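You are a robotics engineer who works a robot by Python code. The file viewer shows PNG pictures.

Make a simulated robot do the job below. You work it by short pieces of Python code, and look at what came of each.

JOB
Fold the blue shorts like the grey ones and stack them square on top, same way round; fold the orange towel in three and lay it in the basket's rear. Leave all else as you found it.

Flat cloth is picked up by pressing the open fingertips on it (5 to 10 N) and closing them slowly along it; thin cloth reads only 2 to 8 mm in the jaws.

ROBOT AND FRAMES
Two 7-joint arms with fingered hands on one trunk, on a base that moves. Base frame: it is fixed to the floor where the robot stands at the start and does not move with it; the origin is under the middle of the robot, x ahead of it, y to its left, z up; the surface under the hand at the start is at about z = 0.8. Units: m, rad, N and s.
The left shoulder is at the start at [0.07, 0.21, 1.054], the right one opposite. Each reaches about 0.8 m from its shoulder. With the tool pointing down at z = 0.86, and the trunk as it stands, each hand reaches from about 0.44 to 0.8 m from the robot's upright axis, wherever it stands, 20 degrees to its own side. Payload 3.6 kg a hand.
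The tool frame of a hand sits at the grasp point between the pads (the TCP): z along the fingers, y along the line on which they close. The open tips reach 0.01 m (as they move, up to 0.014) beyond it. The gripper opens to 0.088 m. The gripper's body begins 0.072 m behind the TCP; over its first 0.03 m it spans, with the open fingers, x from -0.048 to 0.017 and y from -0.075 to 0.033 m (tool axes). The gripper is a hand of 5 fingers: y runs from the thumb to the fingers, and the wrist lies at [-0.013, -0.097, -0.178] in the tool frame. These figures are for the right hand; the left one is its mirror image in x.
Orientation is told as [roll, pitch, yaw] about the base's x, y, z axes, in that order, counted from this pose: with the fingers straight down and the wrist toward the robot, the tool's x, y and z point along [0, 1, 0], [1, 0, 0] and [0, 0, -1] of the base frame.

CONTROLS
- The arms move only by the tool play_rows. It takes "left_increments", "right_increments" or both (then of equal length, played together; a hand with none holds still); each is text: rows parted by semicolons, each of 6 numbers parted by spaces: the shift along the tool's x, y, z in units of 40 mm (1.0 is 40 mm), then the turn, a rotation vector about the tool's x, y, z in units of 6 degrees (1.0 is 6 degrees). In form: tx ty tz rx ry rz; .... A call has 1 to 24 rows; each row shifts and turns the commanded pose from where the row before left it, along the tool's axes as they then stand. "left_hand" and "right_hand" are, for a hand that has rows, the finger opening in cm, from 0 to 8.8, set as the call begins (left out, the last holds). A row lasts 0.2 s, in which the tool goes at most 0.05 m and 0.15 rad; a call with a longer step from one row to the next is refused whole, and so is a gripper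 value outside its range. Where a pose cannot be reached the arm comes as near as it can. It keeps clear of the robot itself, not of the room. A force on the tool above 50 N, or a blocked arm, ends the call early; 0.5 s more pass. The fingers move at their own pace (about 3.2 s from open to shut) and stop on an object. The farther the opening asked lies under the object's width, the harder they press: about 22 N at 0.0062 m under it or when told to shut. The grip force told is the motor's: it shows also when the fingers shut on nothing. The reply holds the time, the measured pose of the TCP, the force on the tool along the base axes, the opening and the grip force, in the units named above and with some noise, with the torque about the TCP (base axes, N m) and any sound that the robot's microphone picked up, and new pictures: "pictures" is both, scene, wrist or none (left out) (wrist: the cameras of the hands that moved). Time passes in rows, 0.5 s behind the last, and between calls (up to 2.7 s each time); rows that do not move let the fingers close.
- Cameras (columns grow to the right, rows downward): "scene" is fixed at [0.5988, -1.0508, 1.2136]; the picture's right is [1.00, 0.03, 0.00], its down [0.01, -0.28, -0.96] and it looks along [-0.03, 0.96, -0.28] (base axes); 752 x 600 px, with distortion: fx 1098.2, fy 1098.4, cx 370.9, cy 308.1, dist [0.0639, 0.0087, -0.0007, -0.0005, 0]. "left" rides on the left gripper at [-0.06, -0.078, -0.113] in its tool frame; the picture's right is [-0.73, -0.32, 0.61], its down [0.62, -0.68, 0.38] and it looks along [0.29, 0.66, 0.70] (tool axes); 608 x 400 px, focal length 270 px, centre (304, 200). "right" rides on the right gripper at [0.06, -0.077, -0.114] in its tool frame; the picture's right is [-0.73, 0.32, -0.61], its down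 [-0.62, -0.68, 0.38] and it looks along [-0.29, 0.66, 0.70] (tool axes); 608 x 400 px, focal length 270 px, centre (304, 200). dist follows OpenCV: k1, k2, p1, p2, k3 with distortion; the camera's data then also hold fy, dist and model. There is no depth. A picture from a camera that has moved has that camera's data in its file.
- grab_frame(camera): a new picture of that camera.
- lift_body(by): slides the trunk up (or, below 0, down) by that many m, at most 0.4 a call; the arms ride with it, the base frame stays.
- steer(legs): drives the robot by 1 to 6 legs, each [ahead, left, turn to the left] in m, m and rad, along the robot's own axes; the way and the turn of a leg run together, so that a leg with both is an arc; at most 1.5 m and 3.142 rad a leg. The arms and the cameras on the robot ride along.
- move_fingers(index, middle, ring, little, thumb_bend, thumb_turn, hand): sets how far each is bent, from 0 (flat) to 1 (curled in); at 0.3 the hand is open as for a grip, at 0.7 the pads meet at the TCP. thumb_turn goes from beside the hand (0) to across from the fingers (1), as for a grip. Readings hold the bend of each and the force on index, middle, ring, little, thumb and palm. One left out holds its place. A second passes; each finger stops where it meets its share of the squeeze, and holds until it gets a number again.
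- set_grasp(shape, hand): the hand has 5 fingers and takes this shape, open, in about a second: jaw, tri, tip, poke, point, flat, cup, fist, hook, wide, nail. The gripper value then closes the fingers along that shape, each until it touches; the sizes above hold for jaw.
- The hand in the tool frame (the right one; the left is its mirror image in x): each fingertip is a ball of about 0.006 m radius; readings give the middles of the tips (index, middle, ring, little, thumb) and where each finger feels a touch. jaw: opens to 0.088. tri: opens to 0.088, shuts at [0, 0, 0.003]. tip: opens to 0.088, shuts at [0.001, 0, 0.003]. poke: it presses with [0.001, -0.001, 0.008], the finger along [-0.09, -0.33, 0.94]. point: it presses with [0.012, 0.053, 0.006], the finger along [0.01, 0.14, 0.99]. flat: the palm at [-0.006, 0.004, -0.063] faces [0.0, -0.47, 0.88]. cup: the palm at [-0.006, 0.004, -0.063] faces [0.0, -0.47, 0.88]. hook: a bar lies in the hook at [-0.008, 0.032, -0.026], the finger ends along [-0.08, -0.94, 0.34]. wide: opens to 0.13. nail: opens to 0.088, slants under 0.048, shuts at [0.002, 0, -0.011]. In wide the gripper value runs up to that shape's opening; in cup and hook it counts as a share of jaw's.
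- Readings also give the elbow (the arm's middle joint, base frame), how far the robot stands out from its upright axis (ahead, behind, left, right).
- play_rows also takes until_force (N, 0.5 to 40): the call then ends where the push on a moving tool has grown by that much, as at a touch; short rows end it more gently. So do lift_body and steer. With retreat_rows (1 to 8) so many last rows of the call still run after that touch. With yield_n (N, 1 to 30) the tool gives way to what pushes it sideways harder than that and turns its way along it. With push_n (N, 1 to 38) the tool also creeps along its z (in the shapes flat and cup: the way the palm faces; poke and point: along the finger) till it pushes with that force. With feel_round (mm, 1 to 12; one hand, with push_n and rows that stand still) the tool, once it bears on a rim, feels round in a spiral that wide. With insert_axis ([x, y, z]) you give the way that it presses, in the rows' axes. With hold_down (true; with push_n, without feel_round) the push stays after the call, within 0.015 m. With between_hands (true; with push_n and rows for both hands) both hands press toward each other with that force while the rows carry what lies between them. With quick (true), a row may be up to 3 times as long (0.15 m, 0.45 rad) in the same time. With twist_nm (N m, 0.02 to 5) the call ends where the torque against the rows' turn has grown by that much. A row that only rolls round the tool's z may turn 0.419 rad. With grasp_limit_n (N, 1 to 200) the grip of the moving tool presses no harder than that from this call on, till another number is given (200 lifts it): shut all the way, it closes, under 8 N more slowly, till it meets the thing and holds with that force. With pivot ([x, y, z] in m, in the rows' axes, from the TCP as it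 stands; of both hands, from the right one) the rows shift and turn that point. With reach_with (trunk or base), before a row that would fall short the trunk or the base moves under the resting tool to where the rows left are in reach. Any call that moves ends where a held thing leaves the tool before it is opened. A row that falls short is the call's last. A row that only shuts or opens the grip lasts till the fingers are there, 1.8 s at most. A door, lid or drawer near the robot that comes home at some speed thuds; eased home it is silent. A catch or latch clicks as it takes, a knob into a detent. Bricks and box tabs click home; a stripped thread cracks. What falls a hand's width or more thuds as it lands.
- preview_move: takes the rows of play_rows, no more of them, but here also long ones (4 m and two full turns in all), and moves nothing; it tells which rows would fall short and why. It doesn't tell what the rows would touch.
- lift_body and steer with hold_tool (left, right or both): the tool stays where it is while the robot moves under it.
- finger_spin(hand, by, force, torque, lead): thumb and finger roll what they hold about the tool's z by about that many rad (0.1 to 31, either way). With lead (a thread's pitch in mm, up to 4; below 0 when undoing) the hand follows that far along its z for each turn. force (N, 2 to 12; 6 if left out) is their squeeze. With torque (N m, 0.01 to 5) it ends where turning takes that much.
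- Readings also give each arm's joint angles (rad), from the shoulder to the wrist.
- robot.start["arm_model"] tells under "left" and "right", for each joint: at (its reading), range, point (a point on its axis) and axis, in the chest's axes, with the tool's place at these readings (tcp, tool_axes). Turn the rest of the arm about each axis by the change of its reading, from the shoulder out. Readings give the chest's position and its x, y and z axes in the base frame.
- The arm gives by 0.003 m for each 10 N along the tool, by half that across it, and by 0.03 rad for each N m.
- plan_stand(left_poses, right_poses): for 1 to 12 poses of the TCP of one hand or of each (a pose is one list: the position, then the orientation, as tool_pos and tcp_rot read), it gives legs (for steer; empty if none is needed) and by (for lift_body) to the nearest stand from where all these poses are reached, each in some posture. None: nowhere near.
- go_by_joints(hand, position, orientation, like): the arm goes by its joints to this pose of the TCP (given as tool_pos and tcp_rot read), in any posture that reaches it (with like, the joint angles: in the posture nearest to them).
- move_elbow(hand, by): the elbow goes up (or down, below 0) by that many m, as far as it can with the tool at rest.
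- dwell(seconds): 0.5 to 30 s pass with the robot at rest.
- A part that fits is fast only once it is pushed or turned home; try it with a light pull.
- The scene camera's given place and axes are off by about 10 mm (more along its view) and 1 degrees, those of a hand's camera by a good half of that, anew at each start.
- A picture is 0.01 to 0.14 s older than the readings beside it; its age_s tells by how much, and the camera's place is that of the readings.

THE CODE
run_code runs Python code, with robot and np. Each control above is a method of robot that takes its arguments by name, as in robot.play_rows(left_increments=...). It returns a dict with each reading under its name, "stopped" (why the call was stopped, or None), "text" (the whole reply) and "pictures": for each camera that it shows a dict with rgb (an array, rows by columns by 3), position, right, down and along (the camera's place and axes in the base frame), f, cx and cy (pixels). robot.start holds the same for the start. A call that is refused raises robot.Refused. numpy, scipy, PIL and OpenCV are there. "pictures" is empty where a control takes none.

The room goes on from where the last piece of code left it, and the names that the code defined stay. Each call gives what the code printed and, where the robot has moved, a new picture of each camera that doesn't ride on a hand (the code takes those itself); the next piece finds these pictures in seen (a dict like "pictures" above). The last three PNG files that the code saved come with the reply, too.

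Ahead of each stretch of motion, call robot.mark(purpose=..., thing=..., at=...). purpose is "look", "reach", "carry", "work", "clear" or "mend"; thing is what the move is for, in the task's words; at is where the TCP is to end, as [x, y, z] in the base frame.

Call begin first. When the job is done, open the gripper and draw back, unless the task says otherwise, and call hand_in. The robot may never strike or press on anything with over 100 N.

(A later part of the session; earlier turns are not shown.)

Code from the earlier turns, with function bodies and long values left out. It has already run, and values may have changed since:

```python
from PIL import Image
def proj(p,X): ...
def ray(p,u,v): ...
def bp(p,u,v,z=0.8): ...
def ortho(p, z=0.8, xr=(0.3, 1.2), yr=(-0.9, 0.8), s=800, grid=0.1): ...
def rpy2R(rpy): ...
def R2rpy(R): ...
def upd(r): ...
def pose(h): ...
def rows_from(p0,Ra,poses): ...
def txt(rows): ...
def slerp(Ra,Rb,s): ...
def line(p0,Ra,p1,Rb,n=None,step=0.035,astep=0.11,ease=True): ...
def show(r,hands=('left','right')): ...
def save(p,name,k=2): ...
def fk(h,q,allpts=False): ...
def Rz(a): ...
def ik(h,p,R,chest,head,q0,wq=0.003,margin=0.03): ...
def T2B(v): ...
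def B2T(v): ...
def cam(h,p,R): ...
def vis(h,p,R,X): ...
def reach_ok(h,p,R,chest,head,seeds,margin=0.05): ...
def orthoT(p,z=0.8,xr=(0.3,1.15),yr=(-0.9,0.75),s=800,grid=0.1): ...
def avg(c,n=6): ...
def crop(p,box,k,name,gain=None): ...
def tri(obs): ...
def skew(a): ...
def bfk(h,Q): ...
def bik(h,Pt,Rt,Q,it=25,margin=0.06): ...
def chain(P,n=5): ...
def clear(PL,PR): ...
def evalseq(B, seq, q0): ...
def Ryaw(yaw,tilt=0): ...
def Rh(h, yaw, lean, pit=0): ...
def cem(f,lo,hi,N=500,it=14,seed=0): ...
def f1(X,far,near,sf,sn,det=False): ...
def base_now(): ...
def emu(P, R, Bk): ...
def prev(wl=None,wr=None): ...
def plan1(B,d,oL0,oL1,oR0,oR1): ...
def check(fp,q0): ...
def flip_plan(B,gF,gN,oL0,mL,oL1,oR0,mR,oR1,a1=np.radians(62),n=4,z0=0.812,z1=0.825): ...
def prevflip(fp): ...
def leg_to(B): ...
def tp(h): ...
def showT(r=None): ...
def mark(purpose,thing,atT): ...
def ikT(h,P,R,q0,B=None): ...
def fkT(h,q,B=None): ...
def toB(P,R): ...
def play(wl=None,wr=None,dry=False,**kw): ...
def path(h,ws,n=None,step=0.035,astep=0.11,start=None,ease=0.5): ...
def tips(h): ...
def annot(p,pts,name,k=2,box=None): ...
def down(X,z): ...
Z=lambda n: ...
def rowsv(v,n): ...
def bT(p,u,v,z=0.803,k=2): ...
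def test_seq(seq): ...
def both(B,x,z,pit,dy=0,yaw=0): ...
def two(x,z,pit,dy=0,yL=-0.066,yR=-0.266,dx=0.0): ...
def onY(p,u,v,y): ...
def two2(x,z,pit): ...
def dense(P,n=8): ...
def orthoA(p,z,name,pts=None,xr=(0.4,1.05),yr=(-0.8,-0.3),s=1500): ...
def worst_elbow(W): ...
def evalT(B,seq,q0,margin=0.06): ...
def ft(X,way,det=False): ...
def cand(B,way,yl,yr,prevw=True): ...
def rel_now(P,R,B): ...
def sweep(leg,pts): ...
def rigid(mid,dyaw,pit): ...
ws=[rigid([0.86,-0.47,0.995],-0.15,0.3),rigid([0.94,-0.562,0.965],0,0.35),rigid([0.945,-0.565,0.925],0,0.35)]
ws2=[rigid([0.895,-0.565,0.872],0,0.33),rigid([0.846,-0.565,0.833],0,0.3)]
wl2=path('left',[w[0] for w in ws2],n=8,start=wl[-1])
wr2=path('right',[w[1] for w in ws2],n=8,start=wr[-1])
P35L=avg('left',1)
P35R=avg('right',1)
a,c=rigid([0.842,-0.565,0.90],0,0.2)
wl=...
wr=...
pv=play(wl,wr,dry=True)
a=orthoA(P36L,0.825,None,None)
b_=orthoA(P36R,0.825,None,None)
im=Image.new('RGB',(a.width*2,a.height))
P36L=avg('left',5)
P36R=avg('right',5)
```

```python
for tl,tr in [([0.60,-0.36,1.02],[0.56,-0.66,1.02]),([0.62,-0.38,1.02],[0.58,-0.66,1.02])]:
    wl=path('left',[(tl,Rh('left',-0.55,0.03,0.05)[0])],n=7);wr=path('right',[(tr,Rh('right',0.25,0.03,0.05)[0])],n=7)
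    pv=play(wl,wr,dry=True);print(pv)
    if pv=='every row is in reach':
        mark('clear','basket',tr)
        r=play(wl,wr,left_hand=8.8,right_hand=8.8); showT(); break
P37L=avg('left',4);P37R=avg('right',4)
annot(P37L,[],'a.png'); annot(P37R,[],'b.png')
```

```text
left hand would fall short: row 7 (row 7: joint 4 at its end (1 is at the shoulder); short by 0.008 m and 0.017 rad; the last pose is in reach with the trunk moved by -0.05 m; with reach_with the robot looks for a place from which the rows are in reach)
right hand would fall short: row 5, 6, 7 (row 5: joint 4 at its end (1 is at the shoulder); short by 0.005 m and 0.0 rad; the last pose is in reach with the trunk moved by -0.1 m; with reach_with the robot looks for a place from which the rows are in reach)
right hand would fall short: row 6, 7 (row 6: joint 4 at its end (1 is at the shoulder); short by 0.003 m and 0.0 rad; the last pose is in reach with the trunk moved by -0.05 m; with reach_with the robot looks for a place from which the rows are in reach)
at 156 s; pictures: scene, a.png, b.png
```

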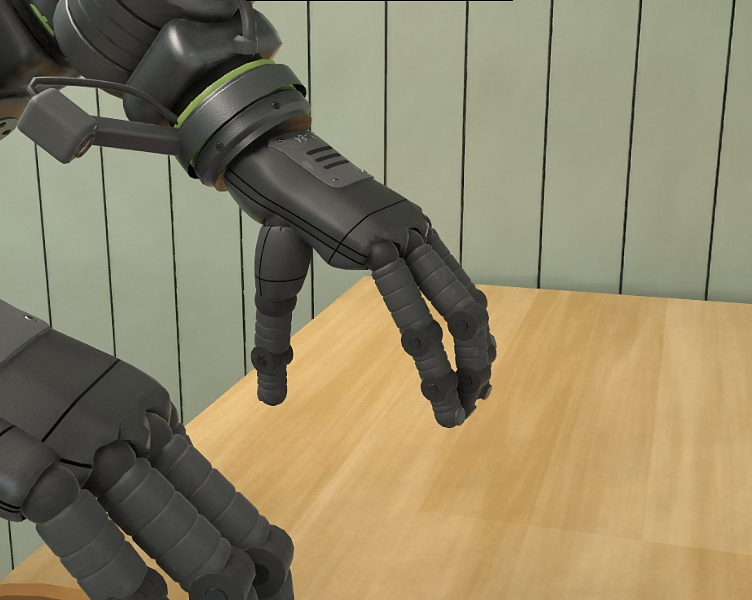

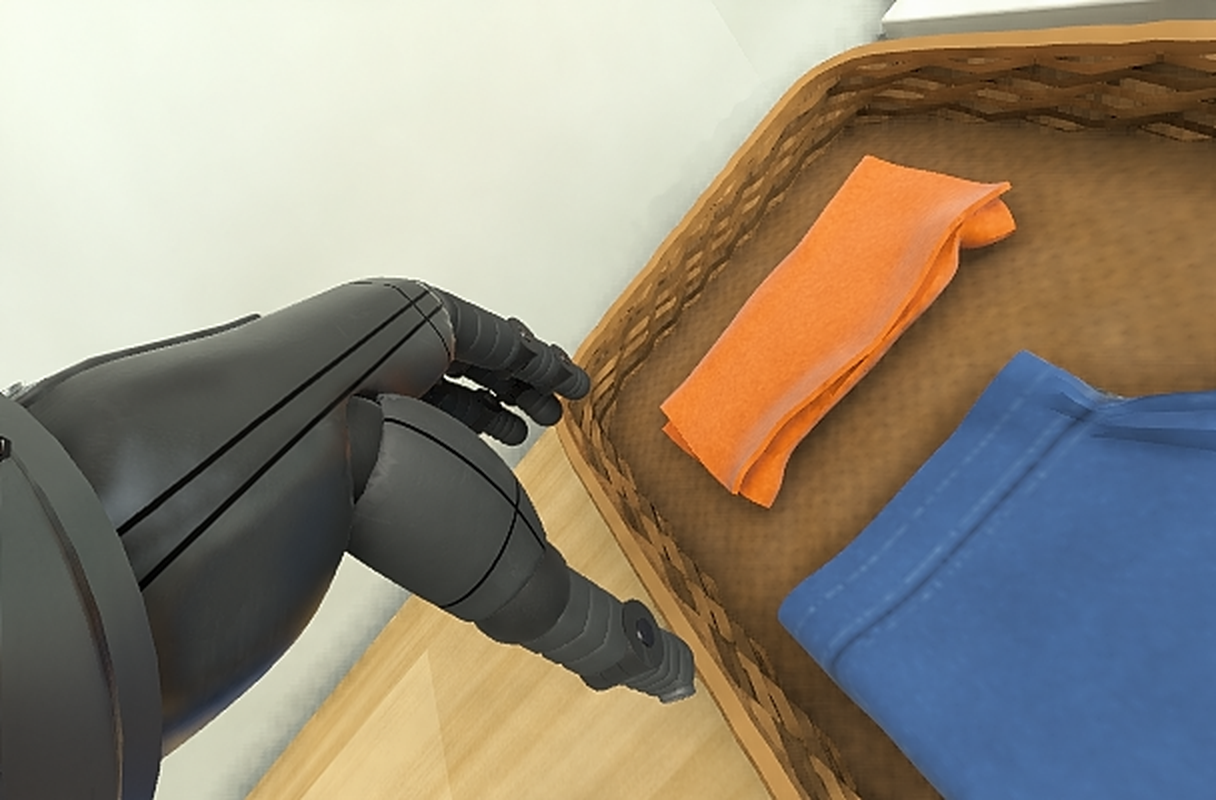

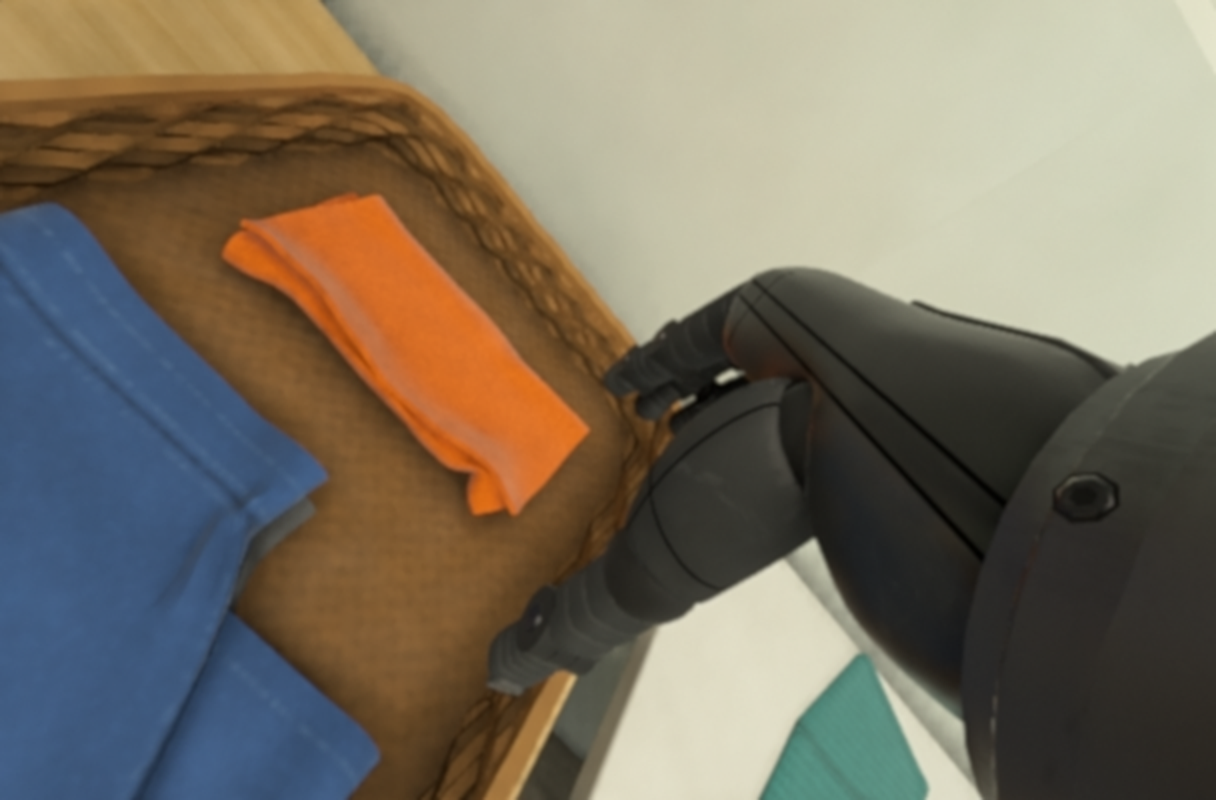

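```python
# flap edge traced in both views, matched by nearest ray
eL=np.array([(262,908),(275,862),(320,795),(375,728),(450,662),(530,600),(600,545),(660,480),(715,395),(765,300),(820,225),(880,180),(948,140)])/5+[315,65]
eR=np.array([(103,133),(165,162),(225,215),(290,283),(345,360),(410,452),(470,535),(550,615),(630,680),(700,722),(745,770),(770,830),(785,862)])/5+[100,85]
eRd=np.concatenate([np.linspace(eR[i],eR[i+1],15,endpoint=False) for i in range(len(eR)-1)])
for u,v in eL:
    best=None
    for a,b_ in eRd:
        X,e=tri([(P36L,u,v),(P36R,a,b_)]); X=B2T(X); er=np.abs(np.array(e)).sum()
        if 0.805<X[2]<0.88 and (best is None or er<best[0]): best=(er,X)
    print(best)
```

```text
(np.float64(0.0), array([ 0.835, -0.436,  0.811]))
(np.float64(1.5), array([ 0.845, -0.448,  0.805]))
(np.float64(2.8), array([ 0.846, -0.472,  0.807]))
(np.float64(4.0), array([ 0.823, -0.496,  0.839]))
(np.float64(2.2), array([ 0.791, -0.516,  0.879]))
(np.float64(0.2), array([ 0.787, -0.537,  0.878]))
(np.float64(0.0), array([ 0.805, -0.565,  0.845]))
(np.float64(0.0), array([ 0.808, -0.587,  0.84 ]))
(np.float64(0.0), array([ 0.826, -0.62 ,  0.821]))
(np.float64(0.2), array([ 0.828, -0.646,  0.827]))
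(np.float64(0.2), array([ 0.833, -0.671,  0.824]))
(np.float64(0.0), array([ 0.818, -0.677,  0.839]))
(np.float64(0.5), array([ 0.815, -0.695,  0.833]))
at 156 s; pictures: none, as the robot has not moved
```

```python
b,hd,cz=base_now()
mark('clear','basket',[0.49,-0.66,1.04])
r=upd(robot.steer(legs=[leg_to([b[0]-0.2,b[1],hd])])); showT()
P38L=avg('left',4);P38R=avg('right',4)
annot(P38L,[],'a.png'); annot(P38R,[],'b.png')
ims=[orthoA(p,0.83,None,None,xr=(0.76,0.98),yr=(-0.75,-0.39),s=2000) for p in (P36L,P38L,P36R,P38R)]
w,h=ims[0].size; im=Image.new('RGB',(2*w,2*h))
for i,q in enumerate(ims): im.paste(q,((i%2)*w,(i//2)*h))
im.save('c.png'); print(B2T(P36L['position']),B2T(P38L['position']))
```

```text
t 158.2 stopped None standT [ 0.026 -0.383] -0.104 1.1529 out [0.55, 0.27, 0.35, 0.56]
  left [ 0.499 -0.441  1.04 ] [ 0.031 -0.092 -0.248] F [0.1 0.2 0. ] w 0.0775 gf 0.0 ff [0.1, 0.0, 0.1, 0.1, 0.0, 0.0] elb [ 0.376 -0.129  1.307] q [2.15, 0.342, -1.962, 2.056, 1.197, -1.189, 1.682]
  right [ 0.488 -0.661  1.039] [-0.033 -0.1    0.201] F [ 0.9 -0.2 -0.2] w 0.0799 gf 0.0 ff [0.0, 0.0, 0.0, 0.0, 0.0, 0.0] elb [ 0.16  -0.889  1.203] q [2.04, 1.227, -1.904, 2.208, -1.915, 1.018, -2.346]
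[ 0.6   -0.481  1.145] [ 0.398 -0.481  1.145]
at 158 s; pictures: scene, a.png, b.png, c.png
```

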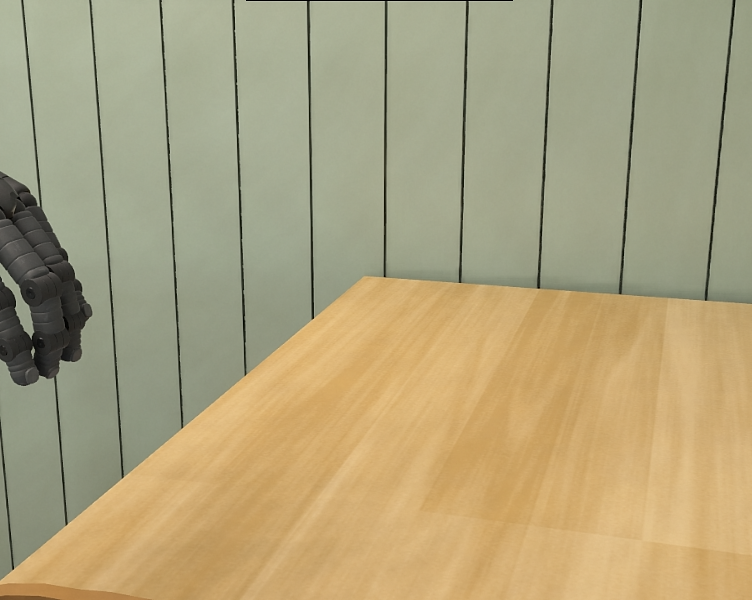

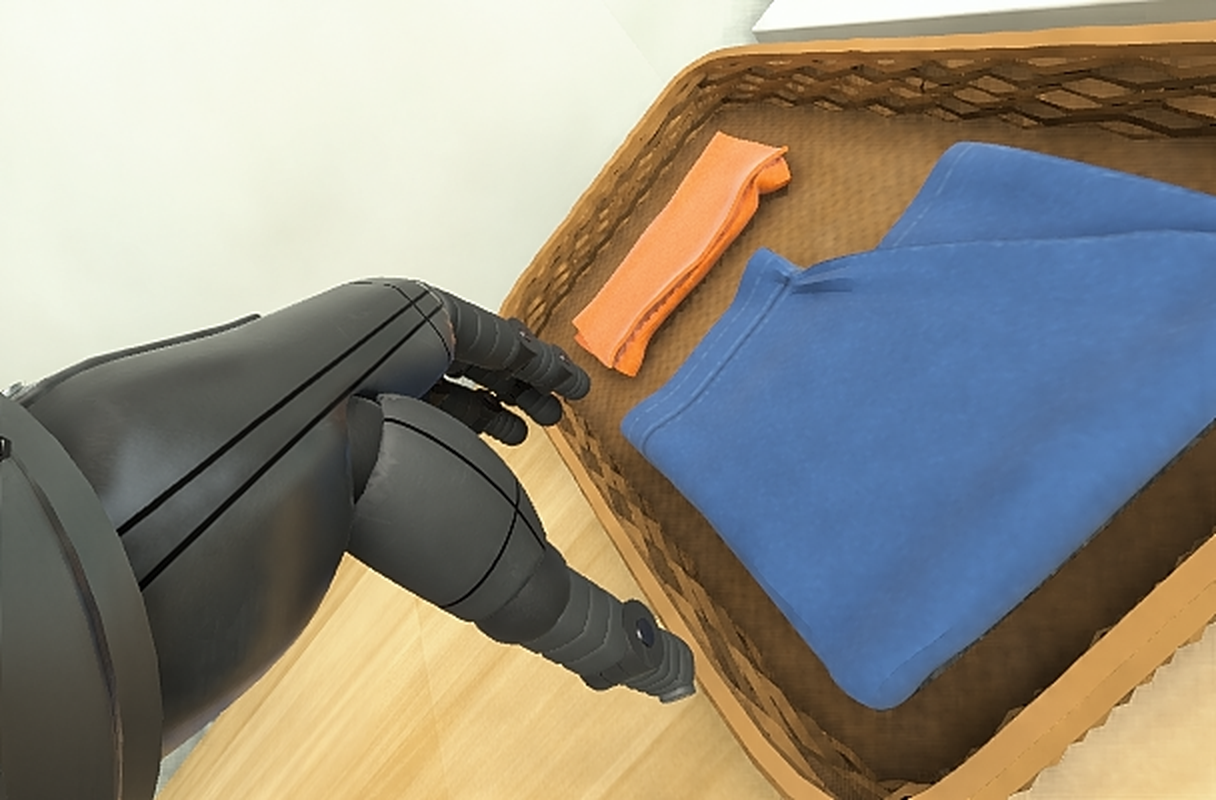

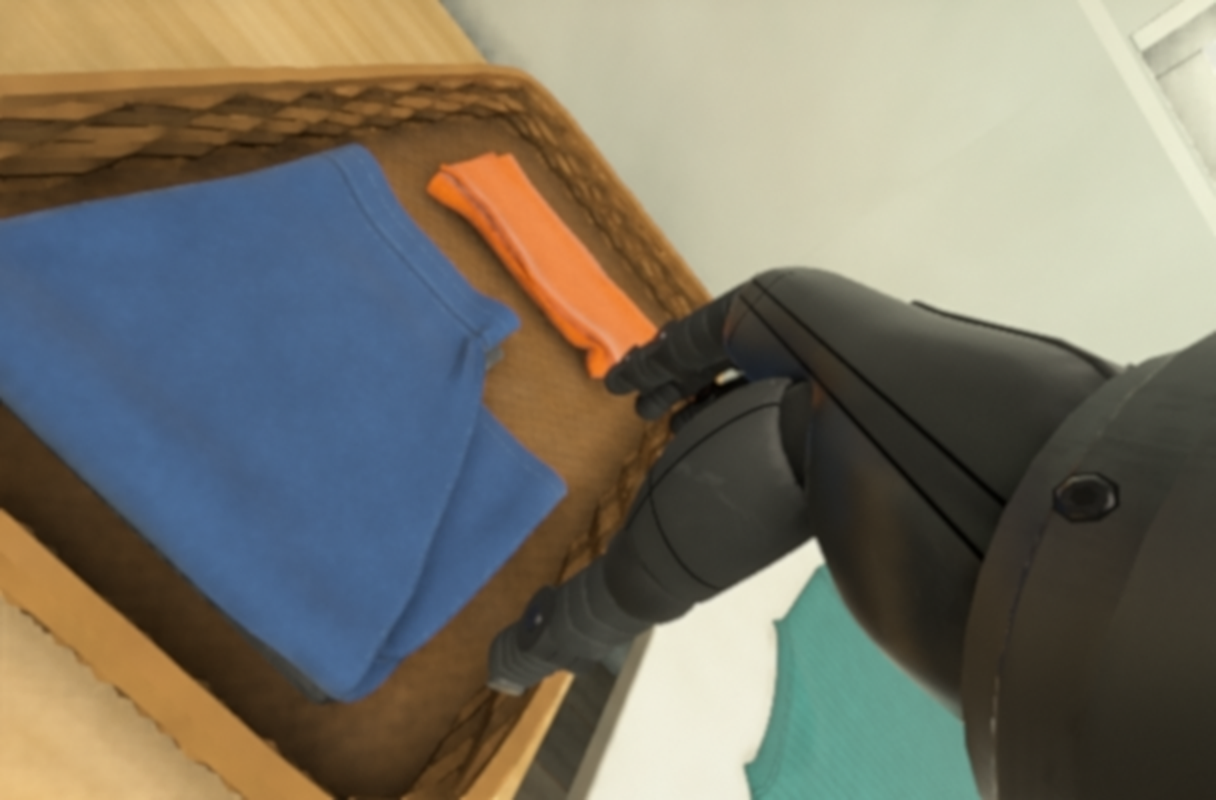

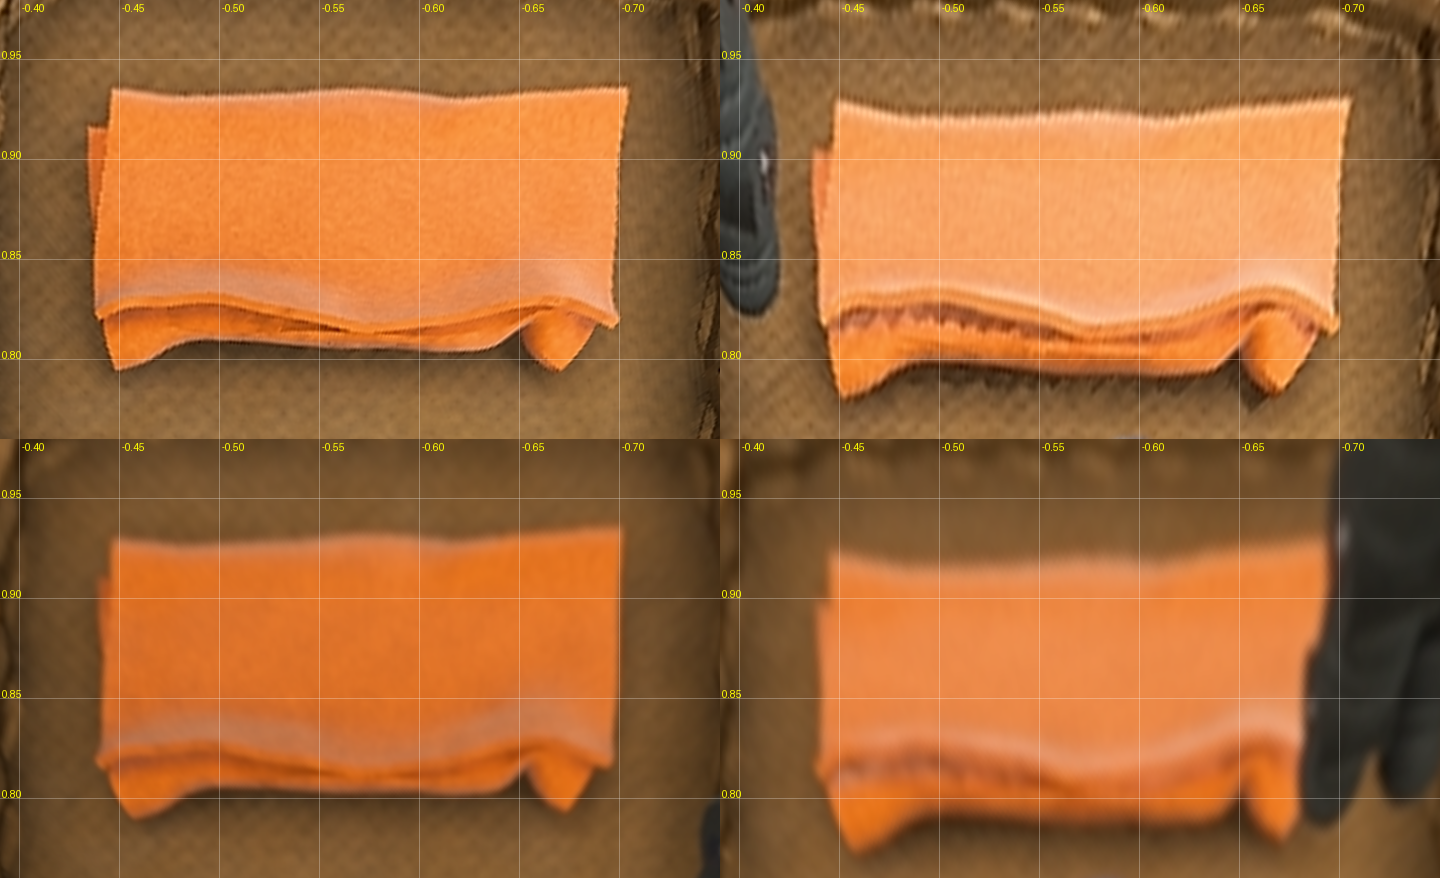

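Request:
hand_in()

```text
Handed in.
```

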